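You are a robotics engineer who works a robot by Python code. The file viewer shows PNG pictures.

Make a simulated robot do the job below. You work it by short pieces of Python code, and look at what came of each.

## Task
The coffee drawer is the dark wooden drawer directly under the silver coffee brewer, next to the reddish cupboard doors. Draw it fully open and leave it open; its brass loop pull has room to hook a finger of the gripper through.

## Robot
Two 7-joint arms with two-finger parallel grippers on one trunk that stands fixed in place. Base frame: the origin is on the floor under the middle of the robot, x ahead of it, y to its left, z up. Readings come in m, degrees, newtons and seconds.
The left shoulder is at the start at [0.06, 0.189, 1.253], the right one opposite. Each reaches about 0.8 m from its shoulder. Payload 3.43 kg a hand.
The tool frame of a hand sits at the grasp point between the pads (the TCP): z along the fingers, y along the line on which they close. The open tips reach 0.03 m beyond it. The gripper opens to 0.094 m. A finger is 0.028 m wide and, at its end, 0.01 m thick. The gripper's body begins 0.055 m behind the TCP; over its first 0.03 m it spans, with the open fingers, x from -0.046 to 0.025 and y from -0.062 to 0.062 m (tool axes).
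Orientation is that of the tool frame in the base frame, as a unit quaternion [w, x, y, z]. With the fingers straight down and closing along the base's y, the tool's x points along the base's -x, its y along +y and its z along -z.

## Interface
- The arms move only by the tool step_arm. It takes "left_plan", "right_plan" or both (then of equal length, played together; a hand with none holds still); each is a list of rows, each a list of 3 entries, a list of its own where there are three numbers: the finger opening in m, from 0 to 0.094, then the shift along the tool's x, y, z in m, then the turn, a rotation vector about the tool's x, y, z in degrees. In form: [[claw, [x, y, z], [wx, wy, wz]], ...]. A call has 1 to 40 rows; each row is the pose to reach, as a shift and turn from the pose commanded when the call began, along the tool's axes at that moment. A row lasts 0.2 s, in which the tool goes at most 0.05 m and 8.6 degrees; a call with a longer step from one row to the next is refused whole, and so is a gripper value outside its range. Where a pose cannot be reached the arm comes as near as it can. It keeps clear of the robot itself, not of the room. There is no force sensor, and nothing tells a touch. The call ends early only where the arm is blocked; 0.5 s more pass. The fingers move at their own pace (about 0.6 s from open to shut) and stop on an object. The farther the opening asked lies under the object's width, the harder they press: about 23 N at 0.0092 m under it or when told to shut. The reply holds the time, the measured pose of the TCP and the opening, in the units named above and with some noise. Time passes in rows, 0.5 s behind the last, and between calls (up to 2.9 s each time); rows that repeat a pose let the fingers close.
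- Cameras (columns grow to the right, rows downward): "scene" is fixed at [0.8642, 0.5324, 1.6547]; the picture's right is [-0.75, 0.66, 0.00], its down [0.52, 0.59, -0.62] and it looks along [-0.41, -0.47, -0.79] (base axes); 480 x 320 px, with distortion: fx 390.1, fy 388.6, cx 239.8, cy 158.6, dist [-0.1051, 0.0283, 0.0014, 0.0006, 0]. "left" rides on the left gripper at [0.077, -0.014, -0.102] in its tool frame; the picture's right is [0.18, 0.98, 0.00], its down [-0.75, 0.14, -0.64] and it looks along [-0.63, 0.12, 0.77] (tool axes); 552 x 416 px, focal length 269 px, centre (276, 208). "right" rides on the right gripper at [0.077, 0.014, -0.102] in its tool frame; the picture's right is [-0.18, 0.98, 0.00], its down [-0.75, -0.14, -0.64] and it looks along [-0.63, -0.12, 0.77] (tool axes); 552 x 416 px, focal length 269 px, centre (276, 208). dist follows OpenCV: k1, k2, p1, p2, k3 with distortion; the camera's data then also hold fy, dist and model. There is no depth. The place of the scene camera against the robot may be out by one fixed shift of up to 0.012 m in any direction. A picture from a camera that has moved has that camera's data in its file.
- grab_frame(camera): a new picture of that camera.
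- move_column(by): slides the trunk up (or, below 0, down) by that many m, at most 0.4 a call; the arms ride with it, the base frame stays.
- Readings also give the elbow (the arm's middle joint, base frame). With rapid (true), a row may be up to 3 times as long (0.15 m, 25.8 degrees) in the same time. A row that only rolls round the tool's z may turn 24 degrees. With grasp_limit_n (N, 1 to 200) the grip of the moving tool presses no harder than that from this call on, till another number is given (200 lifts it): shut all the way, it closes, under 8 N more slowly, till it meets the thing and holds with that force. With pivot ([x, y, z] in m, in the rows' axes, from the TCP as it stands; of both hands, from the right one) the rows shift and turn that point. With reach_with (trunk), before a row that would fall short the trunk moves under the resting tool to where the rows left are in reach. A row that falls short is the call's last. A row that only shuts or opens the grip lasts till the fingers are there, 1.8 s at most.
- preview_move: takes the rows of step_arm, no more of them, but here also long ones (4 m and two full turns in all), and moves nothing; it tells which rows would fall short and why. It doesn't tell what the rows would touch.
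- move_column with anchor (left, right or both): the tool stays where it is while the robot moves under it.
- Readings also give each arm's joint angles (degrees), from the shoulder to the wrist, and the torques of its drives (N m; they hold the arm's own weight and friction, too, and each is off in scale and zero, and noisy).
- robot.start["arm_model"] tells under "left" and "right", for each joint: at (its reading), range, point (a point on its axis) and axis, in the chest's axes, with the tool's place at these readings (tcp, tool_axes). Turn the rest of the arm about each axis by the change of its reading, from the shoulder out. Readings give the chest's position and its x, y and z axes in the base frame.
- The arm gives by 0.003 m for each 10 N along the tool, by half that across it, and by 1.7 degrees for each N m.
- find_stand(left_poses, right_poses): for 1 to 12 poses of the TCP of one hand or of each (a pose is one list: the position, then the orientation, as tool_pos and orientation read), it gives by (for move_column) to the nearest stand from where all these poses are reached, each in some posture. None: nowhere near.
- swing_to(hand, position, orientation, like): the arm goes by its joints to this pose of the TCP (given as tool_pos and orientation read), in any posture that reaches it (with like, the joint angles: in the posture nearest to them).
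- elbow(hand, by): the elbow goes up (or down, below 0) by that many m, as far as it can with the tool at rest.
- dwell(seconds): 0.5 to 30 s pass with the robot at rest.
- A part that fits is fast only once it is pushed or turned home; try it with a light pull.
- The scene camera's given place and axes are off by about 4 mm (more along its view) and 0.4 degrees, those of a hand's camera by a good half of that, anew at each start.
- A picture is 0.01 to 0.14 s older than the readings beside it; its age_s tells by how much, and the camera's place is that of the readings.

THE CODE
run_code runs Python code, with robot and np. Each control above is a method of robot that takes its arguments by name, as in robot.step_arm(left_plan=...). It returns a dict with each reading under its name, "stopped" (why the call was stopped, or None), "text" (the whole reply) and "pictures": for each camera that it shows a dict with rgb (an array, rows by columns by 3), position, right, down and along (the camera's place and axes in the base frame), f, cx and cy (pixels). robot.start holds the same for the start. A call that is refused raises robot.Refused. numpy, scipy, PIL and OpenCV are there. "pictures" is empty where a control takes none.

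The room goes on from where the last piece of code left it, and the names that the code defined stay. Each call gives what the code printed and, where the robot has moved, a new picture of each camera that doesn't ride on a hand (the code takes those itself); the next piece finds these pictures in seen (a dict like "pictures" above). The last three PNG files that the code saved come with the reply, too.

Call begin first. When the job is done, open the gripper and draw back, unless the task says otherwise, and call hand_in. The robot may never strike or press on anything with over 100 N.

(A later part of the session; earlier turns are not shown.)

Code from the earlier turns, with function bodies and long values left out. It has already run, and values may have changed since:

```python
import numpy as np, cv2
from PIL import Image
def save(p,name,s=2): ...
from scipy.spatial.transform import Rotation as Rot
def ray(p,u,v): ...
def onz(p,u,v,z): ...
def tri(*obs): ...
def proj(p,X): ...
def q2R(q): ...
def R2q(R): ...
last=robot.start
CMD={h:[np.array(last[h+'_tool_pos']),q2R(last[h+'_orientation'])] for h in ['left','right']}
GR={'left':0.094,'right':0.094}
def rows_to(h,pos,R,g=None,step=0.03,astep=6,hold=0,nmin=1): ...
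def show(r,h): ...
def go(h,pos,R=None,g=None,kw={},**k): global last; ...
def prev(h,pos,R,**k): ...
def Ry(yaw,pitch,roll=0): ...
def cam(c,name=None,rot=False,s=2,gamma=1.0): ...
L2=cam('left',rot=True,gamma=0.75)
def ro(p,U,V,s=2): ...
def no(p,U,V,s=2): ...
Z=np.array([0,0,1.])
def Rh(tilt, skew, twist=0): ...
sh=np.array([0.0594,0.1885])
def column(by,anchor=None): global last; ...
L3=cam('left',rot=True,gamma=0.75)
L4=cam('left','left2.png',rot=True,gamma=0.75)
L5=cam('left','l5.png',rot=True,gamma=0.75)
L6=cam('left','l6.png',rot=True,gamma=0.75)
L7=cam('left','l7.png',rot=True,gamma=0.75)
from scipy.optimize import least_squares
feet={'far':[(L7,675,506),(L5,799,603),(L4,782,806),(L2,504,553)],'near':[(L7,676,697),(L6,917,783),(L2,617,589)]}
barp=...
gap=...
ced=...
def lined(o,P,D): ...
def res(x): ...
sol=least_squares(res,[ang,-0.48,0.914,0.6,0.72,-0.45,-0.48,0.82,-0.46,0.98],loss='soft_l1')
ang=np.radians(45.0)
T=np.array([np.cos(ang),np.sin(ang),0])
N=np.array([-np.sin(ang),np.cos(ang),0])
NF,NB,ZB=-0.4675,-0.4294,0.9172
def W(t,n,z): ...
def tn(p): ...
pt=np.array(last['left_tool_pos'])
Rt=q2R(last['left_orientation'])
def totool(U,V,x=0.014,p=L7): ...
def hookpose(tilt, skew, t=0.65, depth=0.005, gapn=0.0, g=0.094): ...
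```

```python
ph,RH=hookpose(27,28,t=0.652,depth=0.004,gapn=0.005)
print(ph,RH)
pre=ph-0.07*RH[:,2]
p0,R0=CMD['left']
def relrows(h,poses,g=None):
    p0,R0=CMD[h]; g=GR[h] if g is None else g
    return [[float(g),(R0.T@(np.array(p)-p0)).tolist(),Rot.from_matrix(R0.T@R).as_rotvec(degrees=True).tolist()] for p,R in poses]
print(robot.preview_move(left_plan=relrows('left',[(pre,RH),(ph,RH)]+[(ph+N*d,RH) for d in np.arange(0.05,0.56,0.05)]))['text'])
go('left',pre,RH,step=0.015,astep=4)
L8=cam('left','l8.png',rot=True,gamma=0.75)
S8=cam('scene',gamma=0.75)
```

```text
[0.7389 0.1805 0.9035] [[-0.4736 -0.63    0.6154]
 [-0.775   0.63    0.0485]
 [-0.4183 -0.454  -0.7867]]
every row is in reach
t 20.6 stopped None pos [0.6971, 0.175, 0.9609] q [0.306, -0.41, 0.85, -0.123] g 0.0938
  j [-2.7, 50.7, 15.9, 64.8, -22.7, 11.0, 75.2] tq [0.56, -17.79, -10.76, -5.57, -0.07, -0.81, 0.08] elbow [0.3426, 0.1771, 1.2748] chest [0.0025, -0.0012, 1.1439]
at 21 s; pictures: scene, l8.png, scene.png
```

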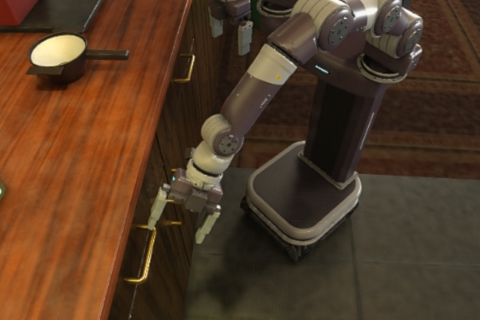

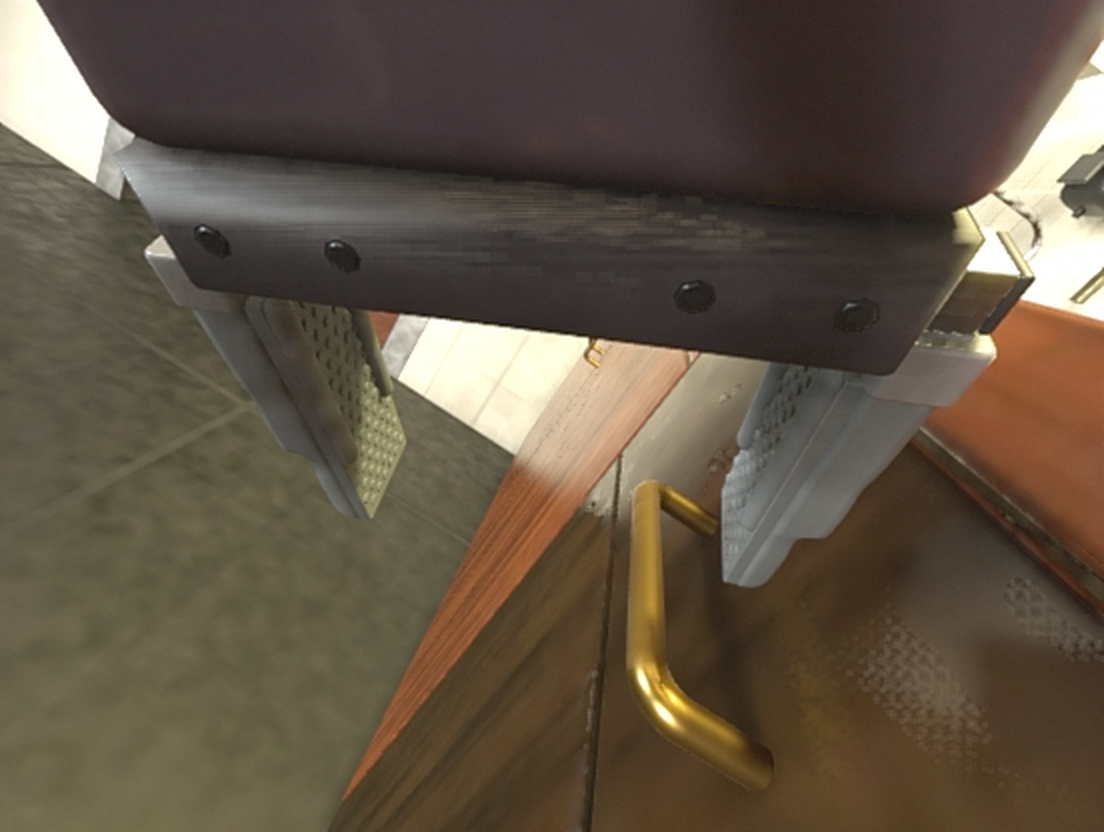

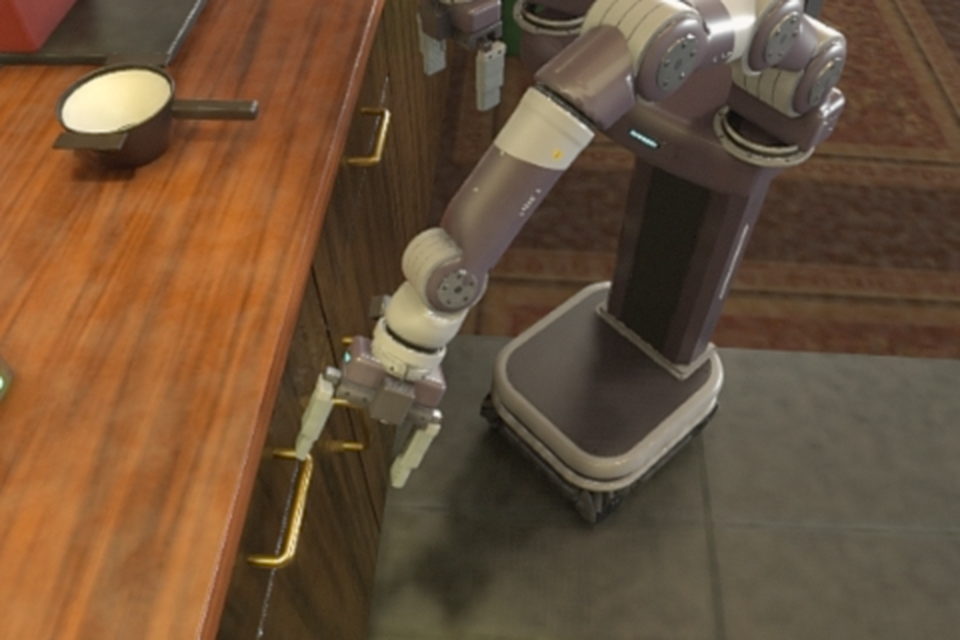

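```python
def overlay(p,name,d=0,rot=True,gamma=0.75):
    a=((p['rgb']/255.)**gamma*255).astype(np.uint8)
    a=cv2.resize(a,None,fx=2,fy=2,interpolation=cv2.INTER_CUBIC)
    pts=[W(0.6088,NF+d,ZB),W(0.6088,NB+d,ZB),W(0.7285,NB+d,ZB),W(0.7285,NF+d,ZB)]
    uv=[tuple(int(round(x)) for x in (proj(p,X)+0.5)*2-0.5) for X in pts]
    for i in range(3): cv2.line(a,uv[i],uv[i+1],(0,255,255),1)
    if rot: a=a[::-1,::-1]
    Image.fromarray(np.ascontiguousarray(a)).save(name)
overlay(L8,'o8.png')
go('left',ph-0.035*RH[:,2],RH,step=0.008)
L9=cam('left','l9.png',rot=True,gamma=0.75); overlay(L9,'l9.png')
print(RH.T@(np.array(last['left_tool_pos'])-CMD['left'][0]), Rot.from_matrix(RH.T@q2R(last['left_orientation'])).as_rotvec(degrees=True))
```

```text
t 21.9 stopped None pos [0.7159, 0.1752, 0.9333] q [0.305, -0.413, 0.85, -0.119] g 0.0938
  j [-2.5, 59.4, 12.5, 57.7, -19.5, 13.2, 71.9] tq [0.07, -18.77, -10.54, -5.48, -0.13, -0.79, 0.06] elbow [0.356, 0.1773, 1.2425] chest [0.0026, -0.0011, 1.1439]
[ 0.0026 -0.0024 -0.0028] [ 0.0315 -0.1066  0.0422]
at 22 s; pictures: scene, o8.png, l9.png
```

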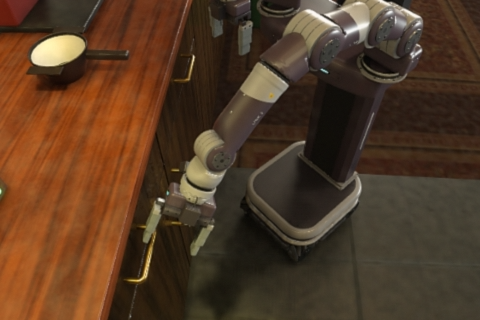

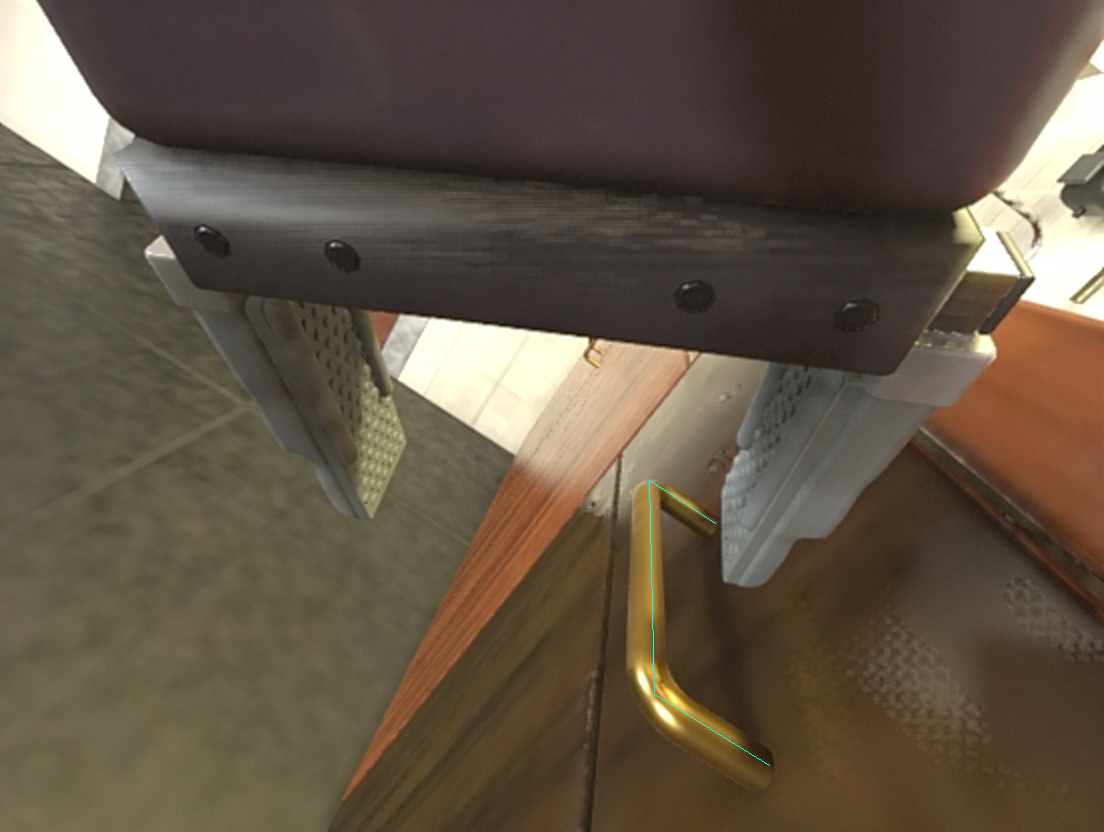

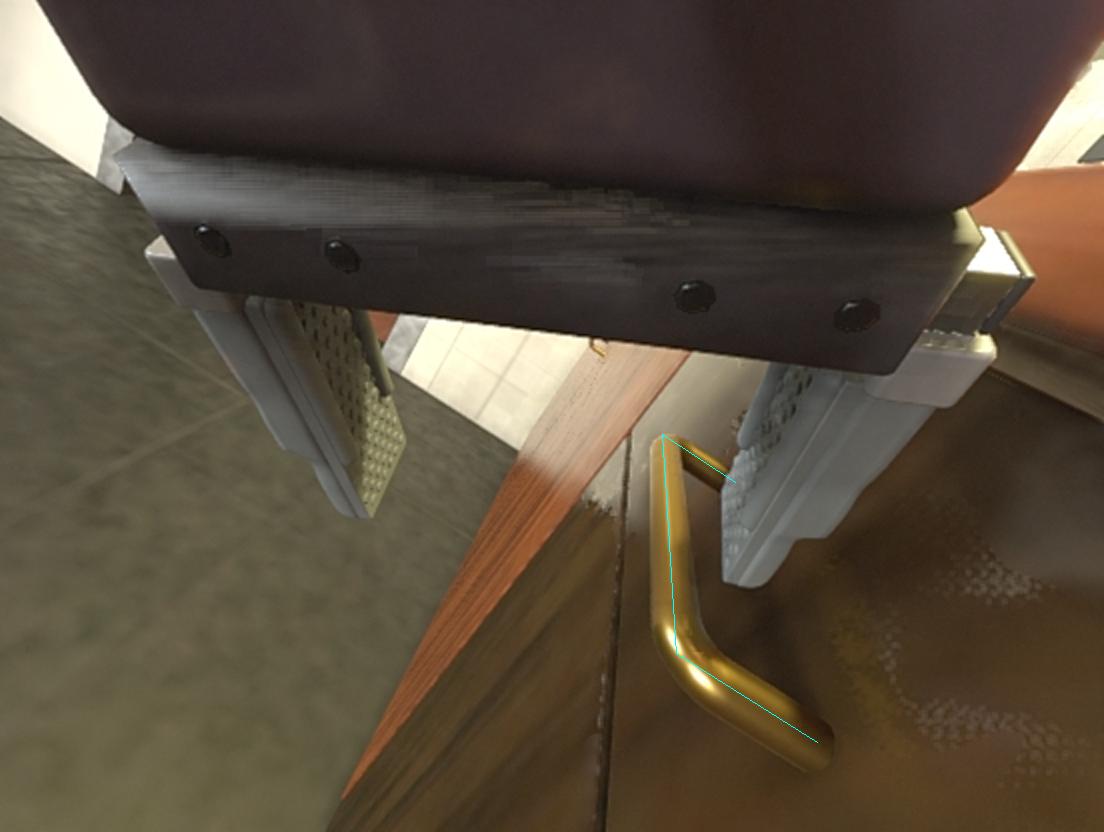

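```python
corr=RH@np.array([-0.002,0.003,0.0])
go('left',ph+corr-0.017*RH[:,2],RH,step=0.006)
print(RH.T@(np.array(last['left_tool_pos'])-ph))
La=cam('left','la.png',rot=True,gamma=0.75)
go('left',ph+corr+0.001*RH[:,2],RH,step=0.006)
print(RH.T@(np.array(last['left_tool_pos'])-ph))
Lb=cam('left','lb.png',rot=True,gamma=0.75); overlay(Lb,'lb.png')
Sb=cam('scene',gamma=0.75,s=3)
```

```text
t 23.1 stopped None pos [0.7261, 0.1812, 0.9195] q [0.305, -0.413, 0.85, -0.119] g 0.0938
  j [-1.9, 64.3, 10.3, 53.8, -16.5, 14.1, 68.6] tq [0.35, -18.89, -10.7, -5.44, -0.12, -0.78, 0.09] elbow [0.3656, 0.1794, 1.2229] chest [0.0026, -0.0011, 1.1439]
[-0.0011  0.0012 -0.0204]
t 24.4 stopped None pos [0.7383, 0.182, 0.9057] q [0.306, -0.414, 0.848, -0.123] g 0.0938
  j [-1.6, 69.6, 7.8, 49.0, -13.6, 15.5, 65.5] tq [0.86, -16.41, -9.26, -4.23, -0.27, -0.18, -0.04] elbow [0.3726, 0.1786, 1.2018] chest [0.0019, -0.0014, 1.144]
[-0.0018  0.0003 -0.002 ]
at 24 s; pictures: scene, la.png, lb.png, scene.png
```

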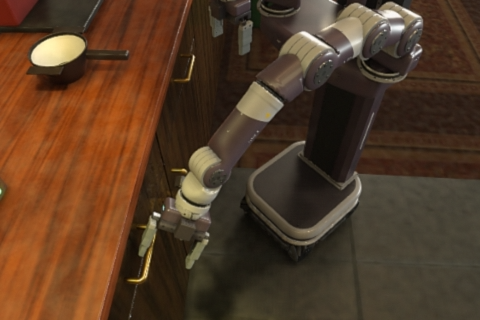

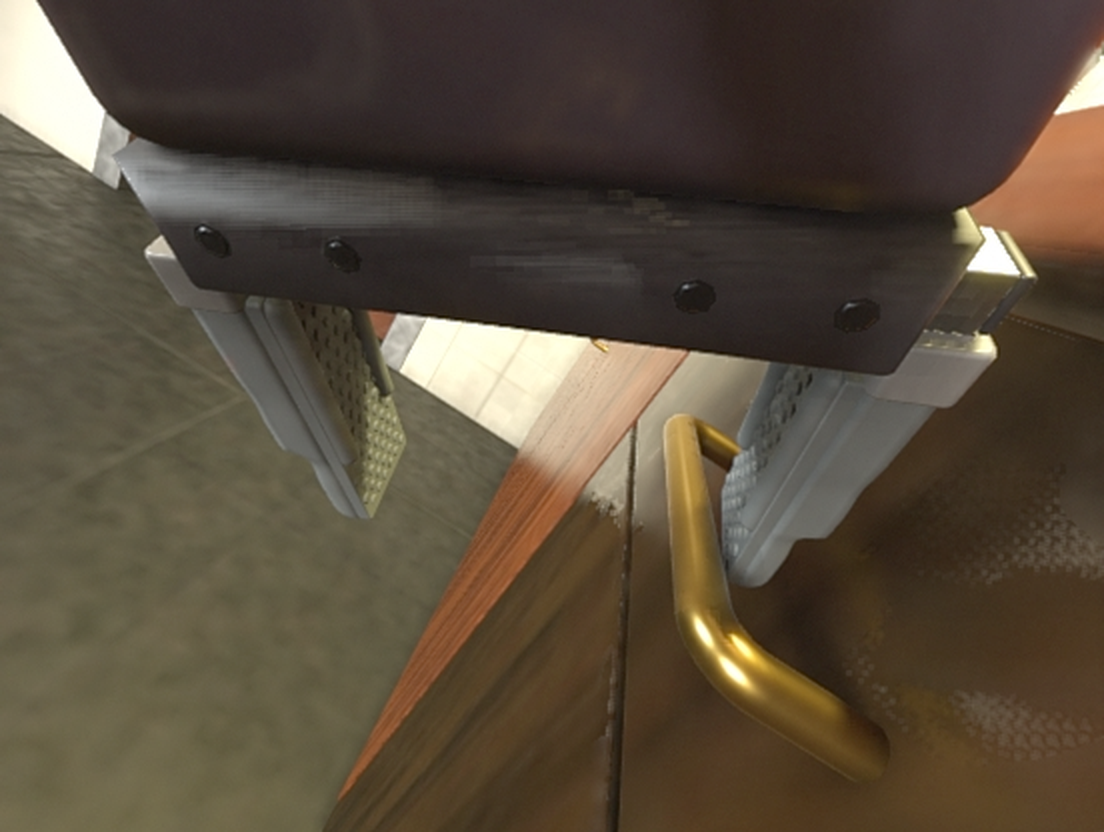

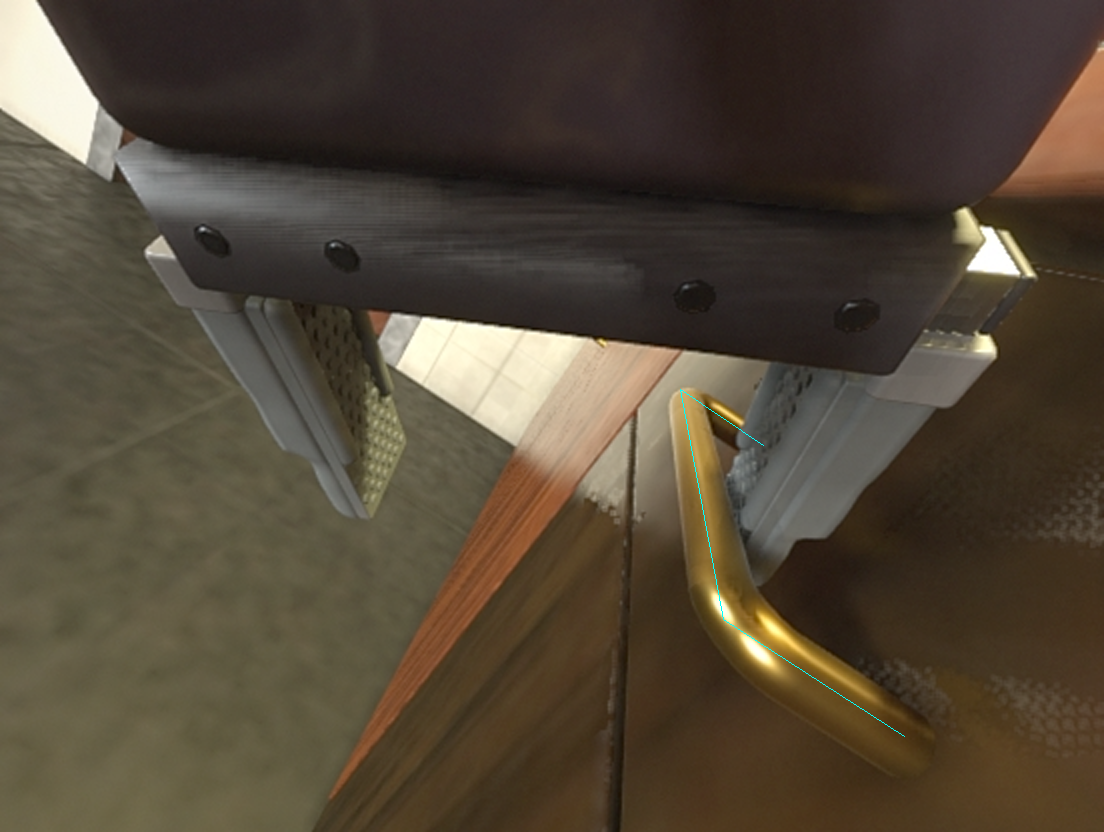

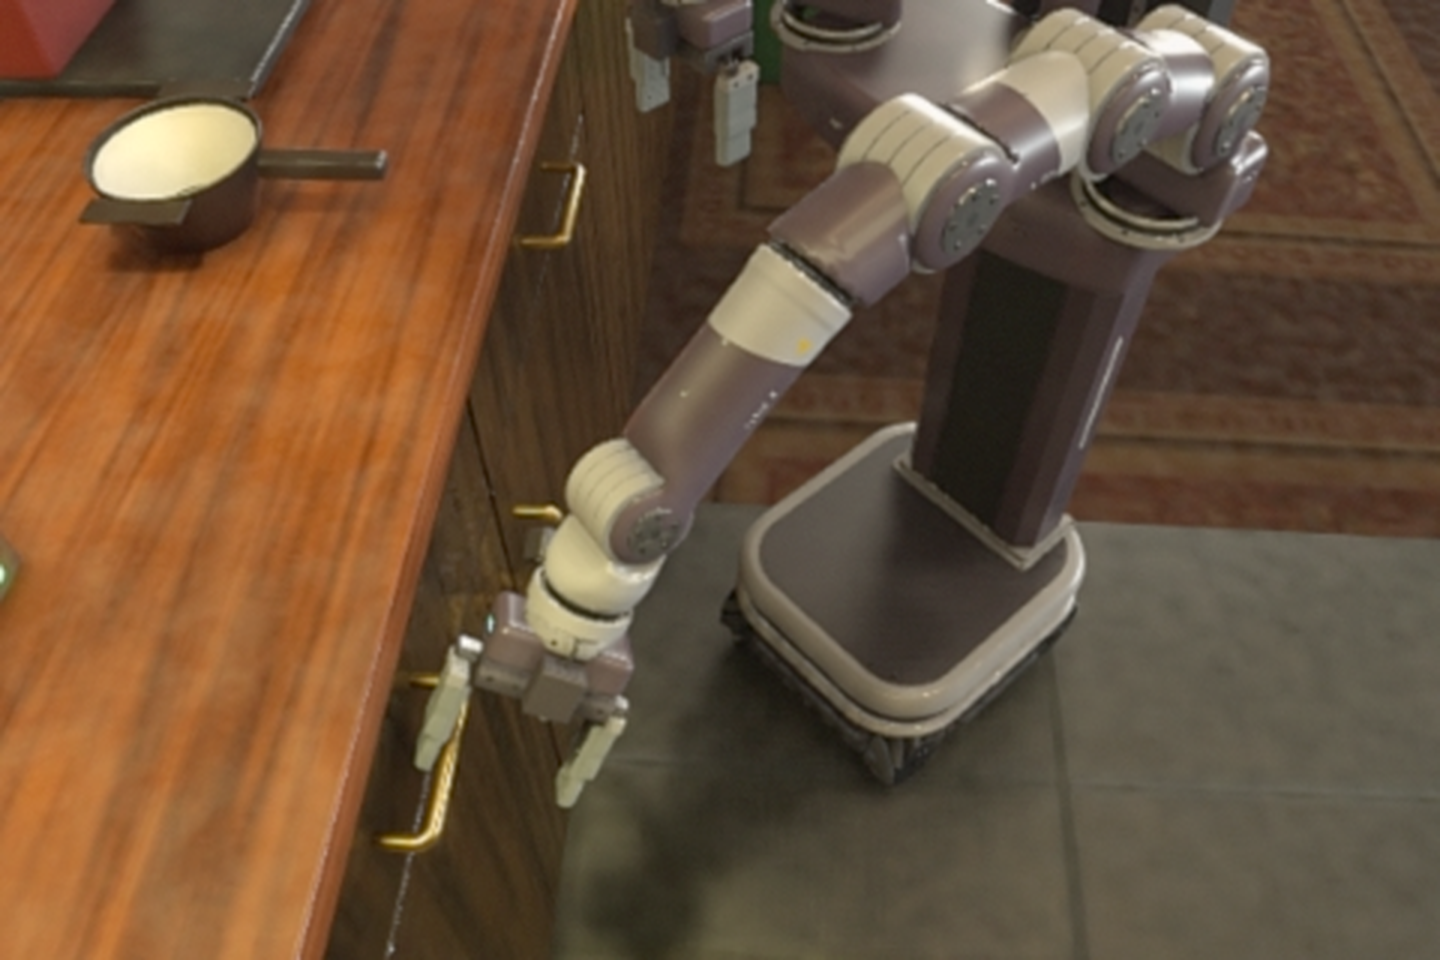

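```python
LOG=[]
base=CMD['left'][0].copy(); D=0.0
def pull(d,step=0.004,R=None):
    global last,D
    R=CMD['left'][1] if R is None else R
    tgt=base+N*d
    r=robot.step_arm(left_plan=rows_to('left',tgt,R,step=step)); last=r
    if r['stopped']: print('STOPPED',r['text'])
    CMD['left']=[tgt,R]; D=d
    e=tn(np.array(r['left_tool_pos'])-tgt)*1000
    rv=Rot.from_matrix(R.T@q2R(r['left_orientation'])).as_rotvec(degrees=True)
    F=r['left_joint torques'][0]/0.477
    LOG.append((d,e,F,r))
    print('d %.3f err(t,n,z) %s rot %s F %.1f g %.4f tq %s chest %.4f'%(d,np.round(e,1),np.round(rv,1),F,r['left_grip_width'],r['left_joint torques'],r['chest position'][2]))
    return e,F,r
for d in [0.004,0.008,0.012,0.016,0.02,0.025,0.03]:
    e,F,r=pull(d)
    if abs(F)>45 or r['stopped']: break
Lc=cam('left','lc.png',rot=True,gamma=0.75)
Sb=cam('scene',gamma=0.75,s=2)
```

```text
d 0.004 err(t,n,z) [-1.9 -1.7  3.5] rot [ 0.4 -0.1 -0.4] F 1.7 g 0.0938 tq [0.79, -14.97, -8.37, -3.54, -0.28, 0.35, -0.03] chest 1.1440
d 0.008 err(t,n,z) [-1.1 -1.5  3.8] rot [ 0.4 -0.1 -0.2] F 1.7 g 0.0938 tq [0.81, -16.72, -9.23, -4.38, -0.23, 0.15, 0.02] chest 1.1439
d 0.012 err(t,n,z) [-1.1 -0.9  4.2] rot [ 0.3 -0.1 -0.1] F 1.6 g 0.0938 tq [0.75, -16.43, -8.88, -3.62, -0.12, 0.06, -0.08] chest 1.1439
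d 0.016 err(t,n,z) [-2.3 -0.5  3.7] rot [ 0.3 -0.1 -0.1] F 3.1 g 0.0938 tq [1.46, -15.91, -9.07, -3.96, -0.2, 0.06, 0.05] chest 1.1439
d 0.020 err(t,n,z) [-2.3 -2.7  3.5] rot [ 0.3 -0.  -0.3] F 1.7 g 0.0938 tq [0.83, -15.33, -8.51, -4.02, -0.16, 0.27, -0.07] chest 1.1439
d 0.025 err(t,n,z) [-2.5 -2.1  3.9] rot [ 0.2 -0.1 -0.2] F 5.2 g 0.0938 tq [2.48, -16.45, -8.52, -3.58, -0.12, 0.06, -0.02] chest 1.1453
d 0.030 err(t,n,z) [-0.7 -1.9  4.8] rot [ 0.2 -0.1 -0.2] F 4.4 g 0.0938 tq [2.12, -15.25, -8.95, -3.82, -0.17, 0.2, 0.04] chest 1.1453
at 29 s; pictures: scene, lc.png, scene.png
```

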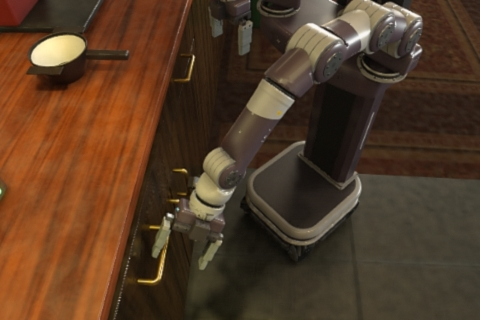

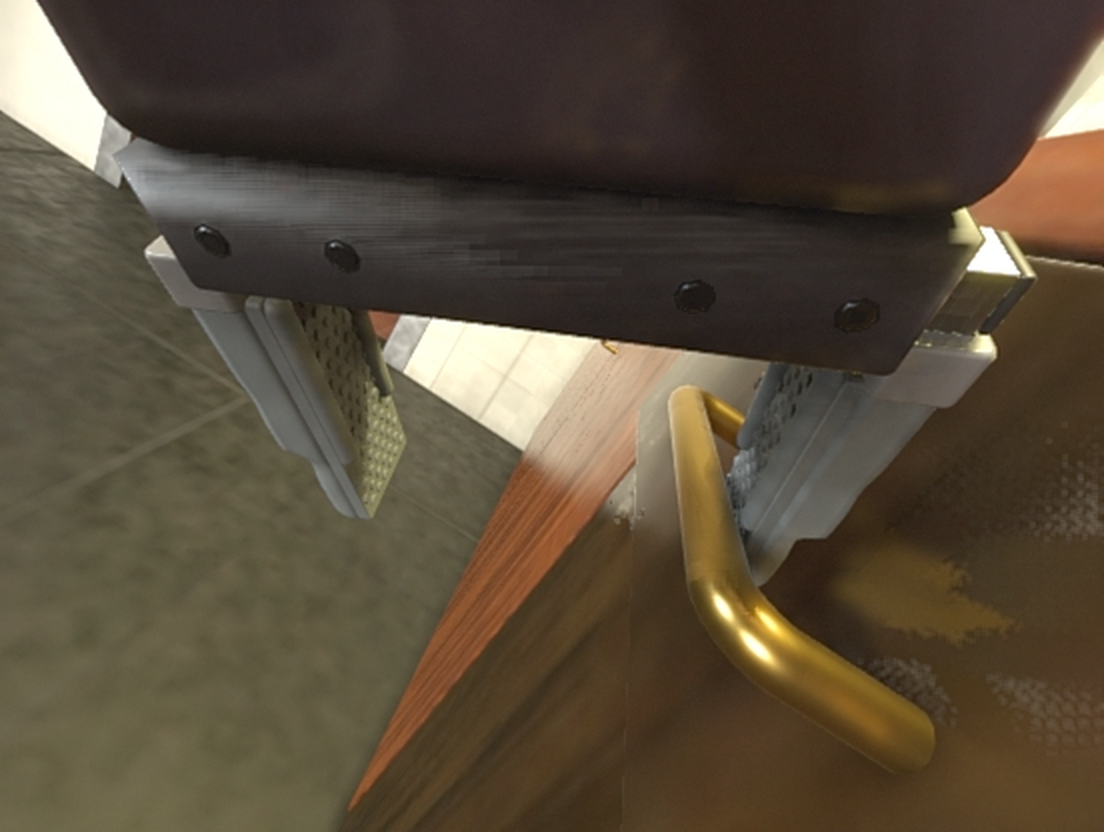

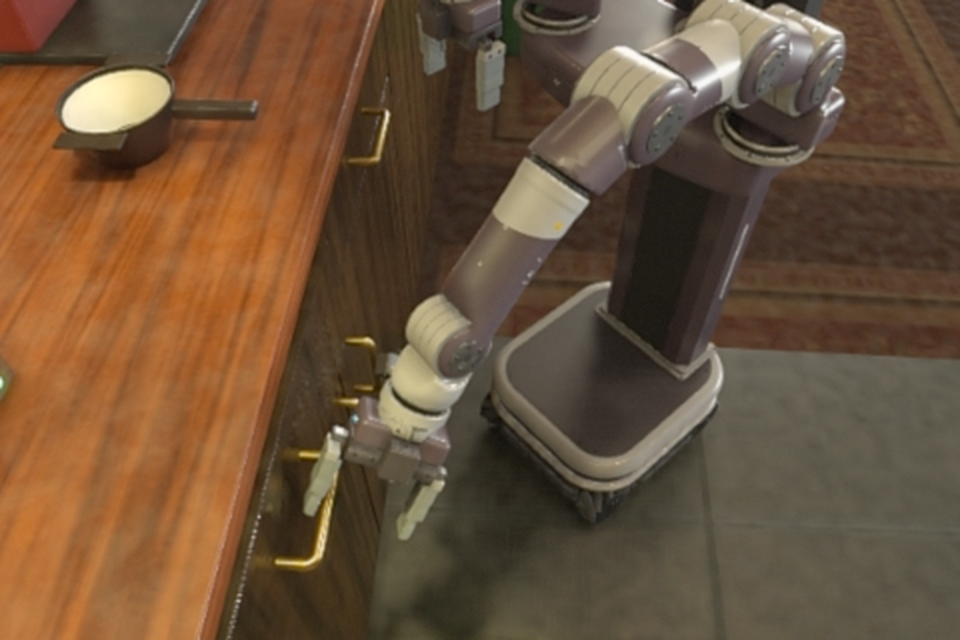

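```python
def pull_to(dmax,inc=0.008,Fmax=20):
    while D<dmax-1e-6:
        e,F,r=pull(min(D+inc,dmax))
        if abs(F)>Fmax or e[1]<-6 or r['stopped']: print('resist'); break
pull_to(0.15)
Lc=cam('left','lc.png',rot=True,gamma=0.75)
Sb=cam('scene',gamma=0.75,s=2)
```

```text
d 0.038 err(t,n,z) [-1.7 -1.8  3.8] rot [ 0.3  0.1 -0.4] F 2.8 g 0.0938 tq [1.35, -15.28, -8.75, -3.75, -0.17, 0.09, 0.05] chest 1.1453
d 0.046 err(t,n,z) [-1.7 -1.3  3.9] rot [ 0.3 -0.  -0.2] F 3.1 g 0.0938 tq [1.5, -15.57, -9.43, -4.0, -0.15, -0.12, 0.12] chest 1.1453
d 0.054 err(t,n,z) [-1.4 -0.7  4.4] rot [ 0.3 -0.1 -0.4] F 1.4 g 0.0938 tq [0.65, -15.21, -7.73, -3.44, -0.15, 0.27, -0.02] chest 1.1454
d 0.062 err(t,n,z) [-1.1 -0.7  4.9] rot [ 0.4 -0.1 -0.2] F 2.4 g 0.0938 tq [1.15, -14.57, -8.21, -3.72, -0.15, 0.18, -0.04] chest 1.1453
d 0.070 err(t,n,z) [-2.4 -2.3  4.5] rot [ 0.2 -0.2 -0.4] F 2.7 g 0.0938 tq [1.29, -14.67, -8.29, -3.77, -0.18, 0.04, 0.03] chest 1.1453
d 0.078 err(t,n,z) [-1.5 -1.2  4.5] rot [ 0.4 -0.2 -0.2] F 1.9 g 0.0938 tq [0.93, -14.2, -7.32, -2.53, -0.12, 0.21, -0.17] chest 1.1454
d 0.086 err(t,n,z) [-2.7 -3.2  4.1] rot [ 0.1 -0.4 -0.5] F 2.2 g 0.0938 tq [1.04, -13.93, -7.01, -2.23, -0.17, 0.34, -0.17] chest 1.1453
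d 0.094 err(t,n,z) [-2.2 -3.9  5.3] rot [-0.1 -0.5 -0.4] F 2.3 g 0.0938 tq [1.08, -13.97, -7.87, -2.97, -0.02, 0.06, -0.07] chest 1.1426
d 0.102 err(t,n,z) [-1.3 -3.6  5.5] rot [ 0.3 -0.2 -0.4] F 2.2 g 0.0938 tq [1.05, -12.25, -7.42, -2.58, -0.26, 0.05, -0.02] chest 1.1400
d 0.110 err(t,n,z) [-0.4 -1.4  3.8] rot [ 0.2  0.1 -0.3] F 4.3 g 0.0938 tq [2.07, -13.43, -8.91, -3.51, -0.12, -0.41, -0.01] chest 1.1400
d 0.118 err(t,n,z) [-1.7 -2.4  3.8] rot [ 0.3 -0.  -0.2] F 3.4 g 0.0938 tq [1.64, -12.7, -8.41, -3.09, -0.16, -0.41, 0.02] chest 1.1400
d 0.126 err(t,n,z) [-1.7 -1.5  4.9] rot [ 0.4 -0.  -0.4] F 2.8 g 0.0938 tq [1.34, -12.36, -7.17, -2.99, -0.15, 0.11, -0.12] chest 1.1400
d 0.134 err(t,n,z) [-2.  -2.1  4.9] rot [ 0.5 -0.  -0.1] F 4.2 g 0.0938 tq [2.0, -11.86, -7.99, -3.31, -0.2, -0.37, 0.06] chest 1.1400
d 0.142 err(t,n,z) [-0.6 -2.2  3.6] rot [ 0.3 -0.2 -0.3] F 3.0 g 0.0938 tq [1.41, -11.26, -7.54, -3.04, -0.22, -0.25, -0.05] chest 1.1400
d 0.150 err(t,n,z) [-1.  -0.8  4.5] rot [ 0.3 -0.2 -0.3] F 2.7 g 0.0938 tq [1.3, -12.31, -7.33, -2.89, -0.11, -0.19, -0.14] chest 1.1404
at 41 s; pictures: scene, lc.png, scene.png
```

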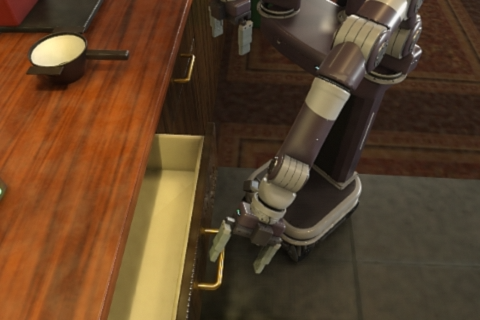

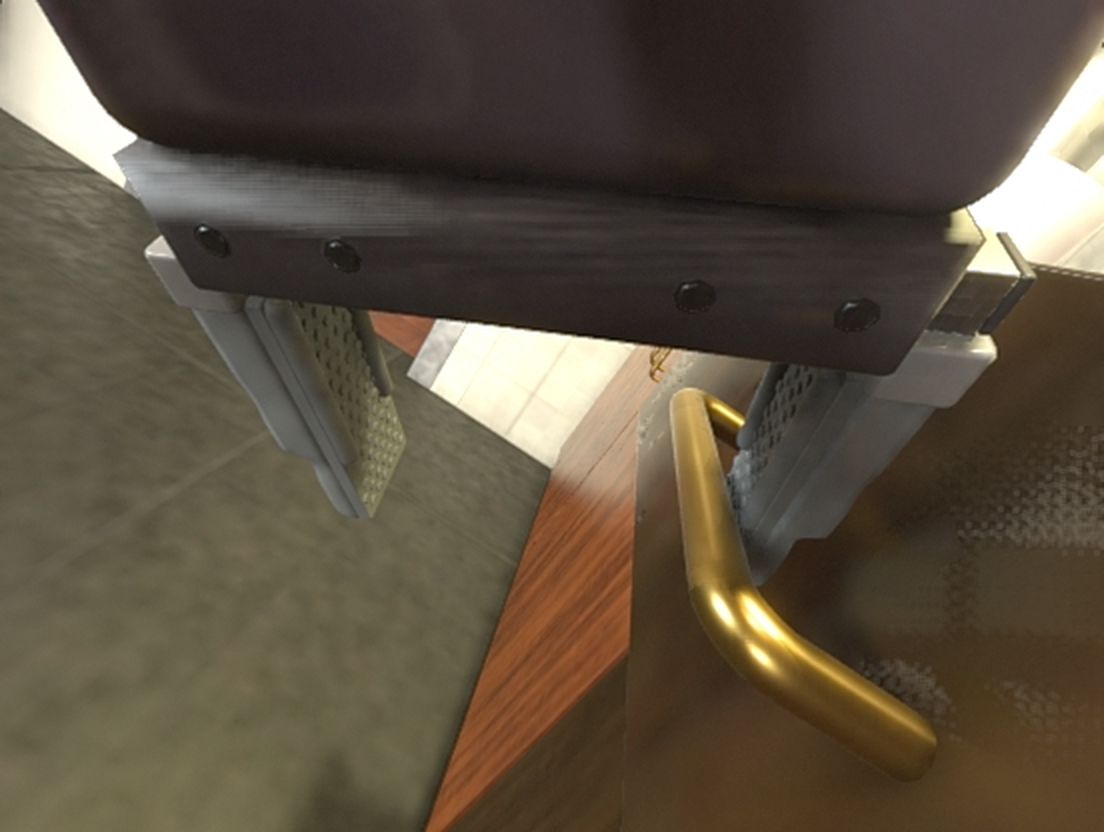

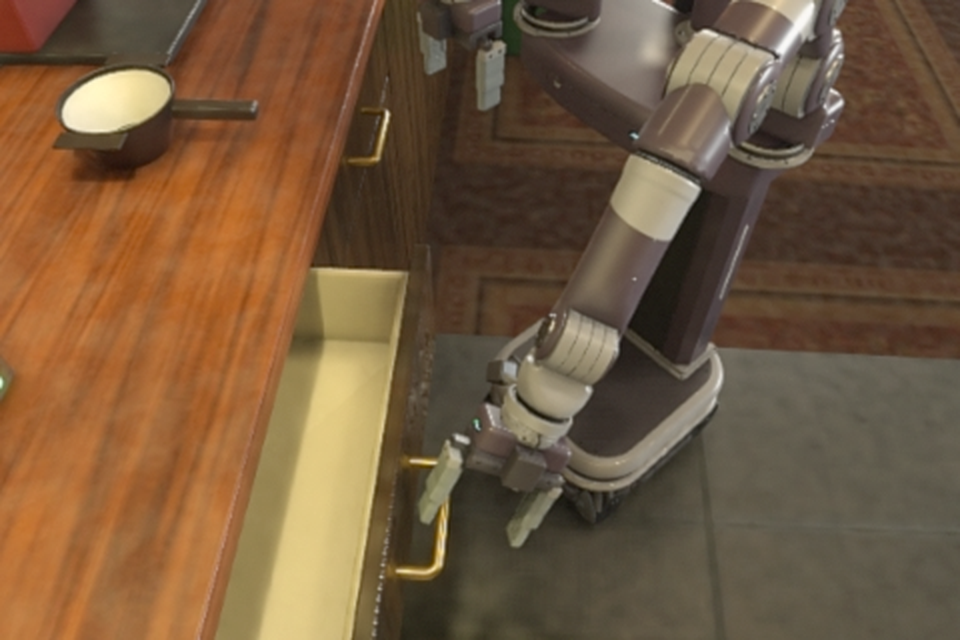

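```python
pull_to(0.30,inc=0.007,Fmax=15)
Lc=cam('left','lc.png',rot=True,gamma=0.75)
Sb=cam('scene',gamma=0.75,s=2)
```

```text
d 0.157 err(t,n,z) [-1.5 -2.1  3.3] rot [ 0.4 -0.  -0.4] F 1.8 g 0.0938 tq [0.84, -11.33, -7.57, -2.84, -0.22, -0.19, -0.05] chest 1.1404
d 0.164 err(t,n,z) [-1.7 -0.9  4.9] rot [ 0.2 -0.1 -0.3] F 1.9 g 0.0938 tq [0.89, -10.56, -7.74, -3.03, -0.27, -0.15, -0.09] chest 1.1404
d 0.171 err(t,n,z) [-1.3 -1.   4.8] rot [ 0.4 -0.1 -0.2] F 3.6 g 0.0938 tq [1.73, -11.28, -7.89, -3.18, -0.07, -0.5, 0.04] chest 1.1404
d 0.178 err(t,n,z) [-1.  -2.5  4.7] rot [ 0.5 -0.  -0.1] F 3.3 g 0.0938 tq [1.57, -11.29, -7.71, -3.36, -0.14, -0.29, -0.15] chest 1.1404
d 0.185 err(t,n,z) [-0.5 -2.   4.1] rot [ 0.4 -0.1 -0.4] F 3.0 g 0.0938 tq [1.43, -10.13, -7.31, -2.81, -0.24, -0.36, -0.01] chest 1.1404
d 0.192 err(t,n,z) [-1.3 -1.2  4.3] rot [ 0.4 -0.1 -0.4] F 0.6 g 0.0938 tq [0.29, -9.8, -7.14, -2.95, -0.31, -0.34, -0.03] chest 1.1404
d 0.199 err(t,n,z) [-1.3 -1.8  4.6] rot [ 0.4 -0.1 -0.4] F 1.2 g 0.0938 tq [0.58, -10.17, -7.36, -2.83, -0.26, -0.28, -0.08] chest 1.1404
d 0.206 err(t,n,z) [-0.3 -2.5  4. ] rot [ 0.2 -0.2 -0.3] F 3.6 g 0.0938 tq [1.72, -11.05, -7.18, -3.75, -0.1, -0.09, -0.09] chest 1.1404
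d 0.213 err(t,n,z) [-1.5 -1.5  4.3] rot [ 0.3 -0.1 -0.4] F 2.2 g 0.0938 tq [1.04, -10.81, -7.32, -3.19, -0.2, -0.06, -0.12] chest 1.1404
d 0.220 err(t,n,z) [-1.9 -2.   4.8] rot [ 0.4  0.  -0.2] F 2.9 g 0.0938 tq [1.4, -9.58, -7.35, -3.27, -0.31, -0.39, -0.1] chest 1.1404
d 0.227 err(t,n,z) [-1.3 -1.2  4.3] rot [ 0.5 -0.1 -0.4] F 2.3 g 0.0938 tq [1.1, -9.31, -7.25, -2.83, -0.34, -0.4, -0.07] chest 1.1404
d 0.234 err(t,n,z) [-1.8 -2.1  3.9] rot [ 0.3 -0.  -0.2] F 2.2 g 0.0938 tq [1.06, -10.77, -8.44, -4.24, -0.17, -0.67, 0.02] chest 1.1403
d 0.241 err(t,n,z) [-1.7 -2.2  4.3] rot [ 0.3 -0.  -0.2] F 2.6 g 0.0938 tq [1.24, -10.28, -8.48, -3.85, -0.08, -0.6, 0.01] chest 1.1402
d 0.248 err(t,n,z) [-0.8 -1.3  4.1] rot [ 0.3 -0.  -0.2] F 2.9 g 0.0938 tq [1.36, -10.53, -7.56, -3.09, -0.15, -0.15, -0.09] chest 1.1439
d 0.255 err(t,n,z) [-0.3 -2.8  4.6] rot [ 0.4 -0.  -0.4] F 0.6 g 0.0938 tq [0.27, -10.77, -8.76, -4.06, 0.02, -0.5, 0.03] chest 1.1409
d 0.262 err(t,n,z) [-1.1 -4.2  4.2] rot [ 0.4  0.  -0.2] F 4.4 g 0.0938 tq [2.1, -10.61, -8.34, -3.87, -0.09, -0.59, -0.02] chest 1.1414
d 0.269 err(t,n,z) [-0.1 -2.4  3.8] rot [ 0.2 -0.1 -0.4] F 1.8 g 0.0938 tq [0.87, -10.41, -7.54, -3.46, -0.11, -0.35, -0.1] chest 1.1418
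d 0.276 err(t,n,z) [-0.5 -2.1  4.3] rot [ 0.3 -0.  -0.3] F 2.5 g 0.0938 tq [1.19, -10.24, -7.97, -3.43, -0.09, -0.48, -0.04] chest 1.1450
d 0.283 err(t,n,z) [-1.1 -2.5  2.7] rot [ 0.3 -0.  -0.2] F 2.8 g 0.0938 tq [1.35, -9.59, -7.47, -3.12, -0.27, -0.3, -0.14] chest 1.1449
d 0.290 err(t,n,z) [-2.  -2.1  2.9] rot [ 0.1  0.  -0.3] F 1.2 g 0.0938 tq [0.59, -10.73, -8.47, -4.33, 0.13, -0.54, -0.06] chest 1.1418
d 0.297 err(t,n,z) [-0.9 -0.8  3.1] rot [ 0.1  0.  -0.3] F 2.4 g 0.0938 tq [1.13, -9.45, -8.49, -3.83, -0.06, -0.57, 0.04] chest 1.1466
d 0.300 err(t,n,z) [-1.9 -2.   4.1] rot [ 0.  -0.  -0.2] F 2.2 g 0.0938 tq [1.04, -10.4, -8.88, -4.11, -0.1, -0.46, 0.0] chest 1.1465
at 58 s; pictures: scene, lc.png, scene.png
```

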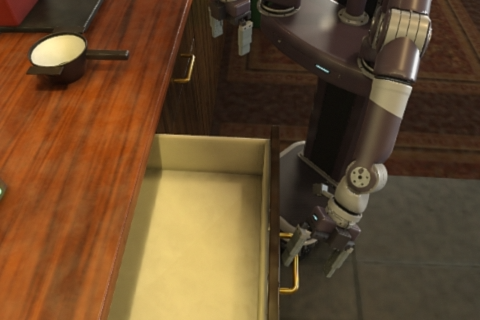

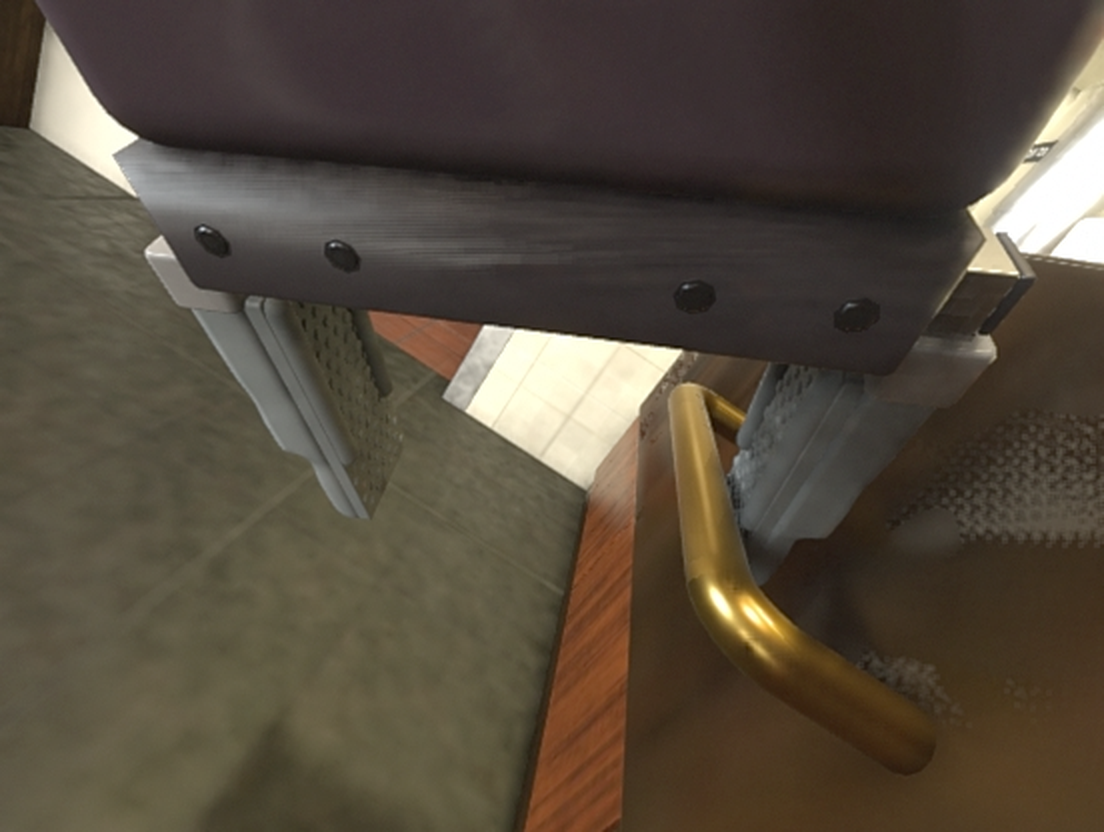

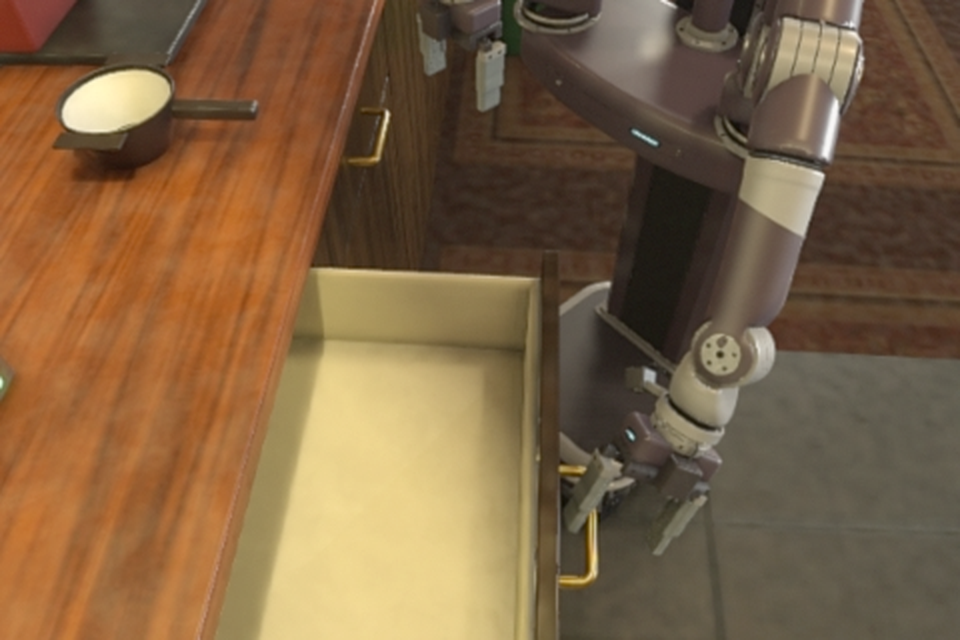

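```python
pull_to(0.42,inc=0.006,Fmax=12)
Lc=cam('left','lc.png',rot=True,gamma=0.75)
Sb=cam('scene',gamma=0.75,s=2)
```

```text
d 0.306 err(t,n,z) [-0.3 -1.3  3.9] rot [ 0.  -0.  -0.2] F 3.6 g 0.0938 tq [1.72, -11.4, -9.05, -3.97, 0.07, -0.31, -0.11] chest 1.1469
d 0.312 err(t,n,z) [-2.5 -1.6  4.3] rot [ 0.3 -0.2 -0.2] F 3.6 g 0.0938 tq [1.7, -10.11, -8.97, -4.05, -0.06, -0.66, 0.01] chest 1.1498
d 0.318 err(t,n,z) [-0.5 -2.4  2.8] rot [ 0.3 -0.2 -0.2] F 3.1 g 0.0938 tq [1.47, -10.08, -9.31, -4.16, 0.02, -0.61, 0.04] chest 1.1498
d 0.324 err(t,n,z) [-1.3 -1.7  3. ] rot [ 0.3 -0.  -0.2] F 2.4 g 0.0938 tq [1.16, -9.42, -8.7, -4.57, 0.06, -0.53, 0.01] chest 1.1498
d 0.330 err(t,n,z) [-0.1 -3.3  3.9] rot [ 0.3 -0.  -0.2] F 2.0 g 0.0938 tq [0.96, -9.28, -8.51, -3.66, -0.16, -0.53, 0.0] chest 1.1498
d 0.336 err(t,n,z) [-2.2 -2.8  3.8] rot [ 0.3 -0.2 -0.2] F 3.3 g 0.0938 tq [1.56, -10.57, -8.7, -4.29, -0.08, -0.68, -0.05] chest 1.1498
d 0.342 err(t,n,z) [ 0.  -1.9  2.9] rot [ 0.1  0.  -0.4] F 3.0 g 0.0938 tq [1.44, -9.89, -7.35, -3.38, -0.06, -0.38, -0.16] chest 1.1524
d 0.348 err(t,n,z) [-1.6 -2.3  2.7] rot [ 0.2  0.  -0.2] F 3.0 g 0.0938 tq [1.41, -10.86, -8.55, -3.87, 0.09, -0.32, -0.08] chest 1.1527
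d 0.354 err(t,n,z) [-0.6 -3.4  2.3] rot [ 0.2  0.  -0.2] F 2.0 g 0.0938 tq [0.95, -10.51, -9.41, -3.78, 0.0, -0.32, 0.06] chest 1.1529
d 0.360 err(t,n,z) [-2.2 -1.7  3.6] rot [ 0.2  0.  -0.2] F 2.3 g 0.0938 tq [1.11, -10.57, -9.29, -3.96, 0.0, -0.25, -0.01] chest 1.1528
d 0.366 err(t,n,z) [ 0.2 -4.7  5. ] rot [ 0.2 -0.1 -0.3] F 6.9 g 0.0938 tq [3.3, -8.53, -7.13, -2.67, -0.27, -1.44, -0.07] chest 1.1522
d 0.372 err(t,n,z) [  0.3 -10.6   5. ] rot [ 0.1 -0.1 -0.1] F 20.6 g 0.0939 tq [9.85, -9.62, -6.19, -2.15, -0.65, -3.63, -0.04] chest 1.1522
resist
at 67 s; pictures: scene, lc.png, scene.png
```

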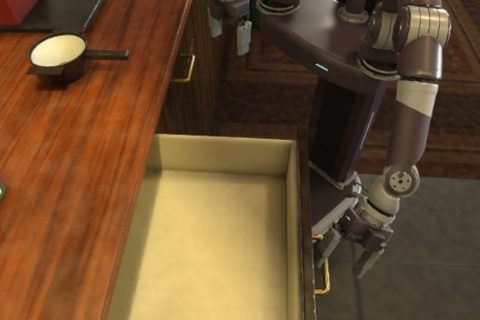

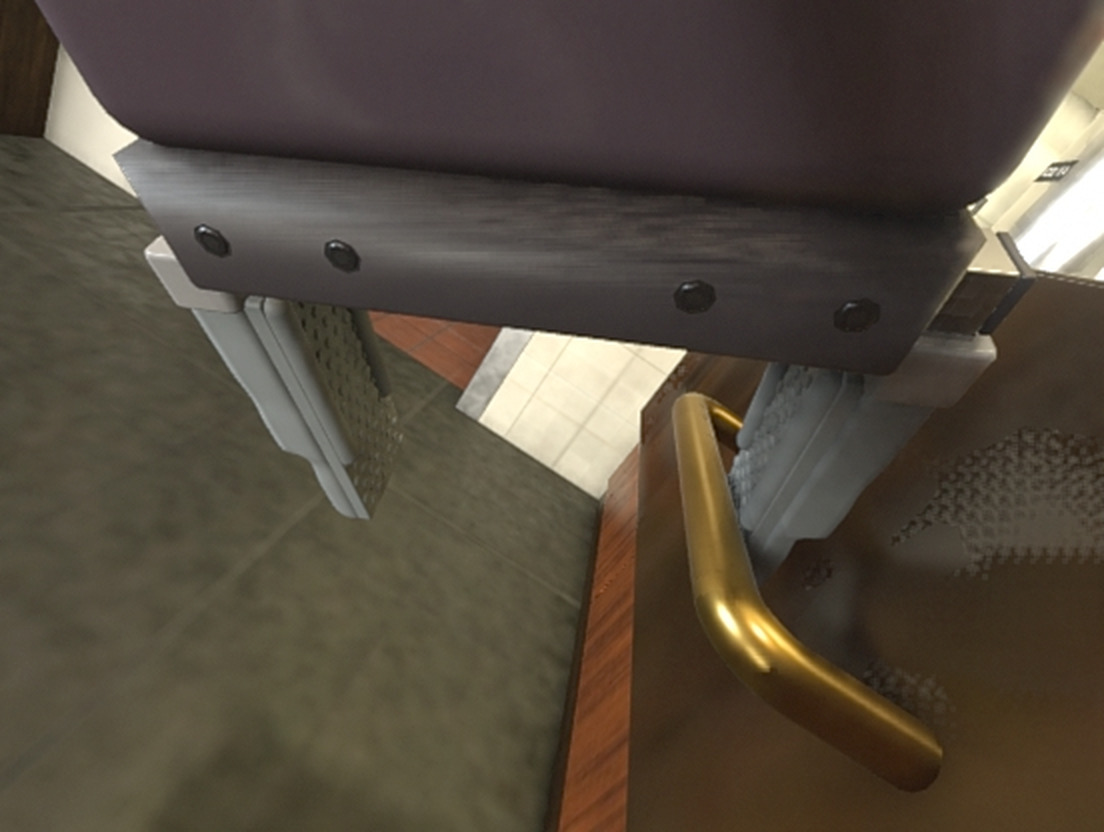

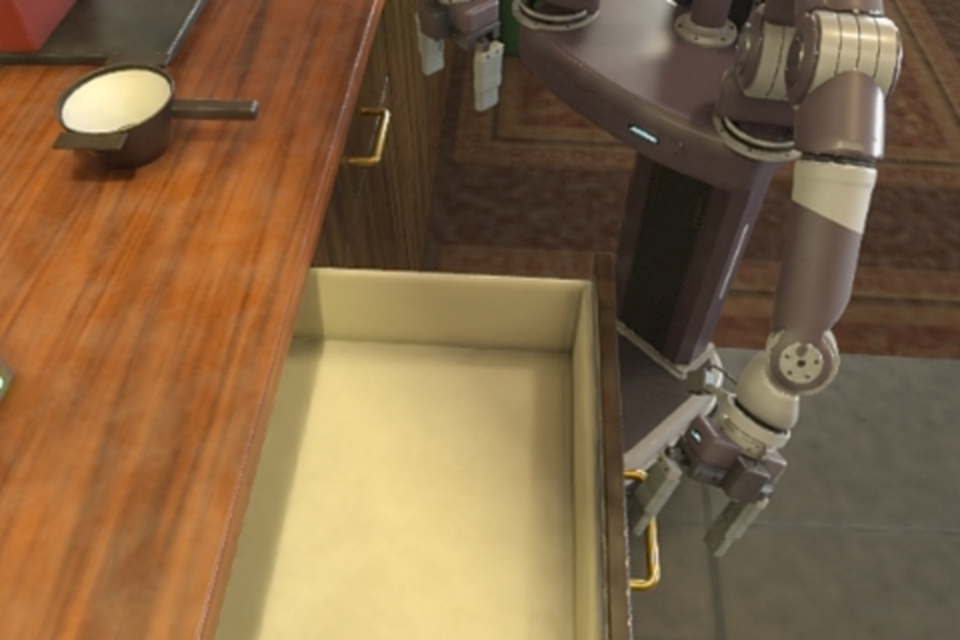

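```python
S_a=Sb
for d in [0.375,0.378]:
    e,F,r=pull(d,step=0.003); print(tn(np.array(r['left_tool_pos'])))
    if F>40: break
S_b=cam('scene',gamma=0.75,s=2)
def shift(A,B,box=(285,125,312,200)):
    x0,y0,x1,y1=box
    a=cv2.cvtColor(A['rgb'],cv2.COLOR_RGB2GRAY).astype(np.float32); b=cv2.cvtColor(B['rgb'],cv2.COLOR_RGB2GRAY).astype(np.float32)
    pa=a[150:190,270:310].mean(0); pb=b[150:190,270:310].mean(0)
    xs=np.arange(40); best=[]
    for s_ in np.arange(-6,6.01,0.05):
        q=np.interp(xs[6:34]+s_,xs,pb); best.append((-np.corrcoef(q,pa[6:34])[0,1],s_))
    return min(best)
print(shift(S_a,S_b))
```

```text
d 0.375 err(t,n,z) [  0.1 -13.3   5.2] rot [ 0.1 -0.2 -0.3] F 26.9 g 0.0939 tq [12.81, -7.26, -5.65, -1.64, -1.08, -4.61, -0.11] chest 1.1507
[ 0.6524 -0.0305  0.9074]
d 0.378 err(t,n,z) [  0.2 -16.3   5.2] rot [ 0.3 -0.  -0.3] F 35.5 g 0.0939 tq [16.92, -6.6, -3.99, -0.93, -1.24, -5.96, -0.28] chest 1.1520
[ 0.6525 -0.0304  0.9074]
(np.float64(-0.9999540875779863), np.float64(-2.1316282072803006e-14))
at 68 s; pictures: scene, scene.png
```

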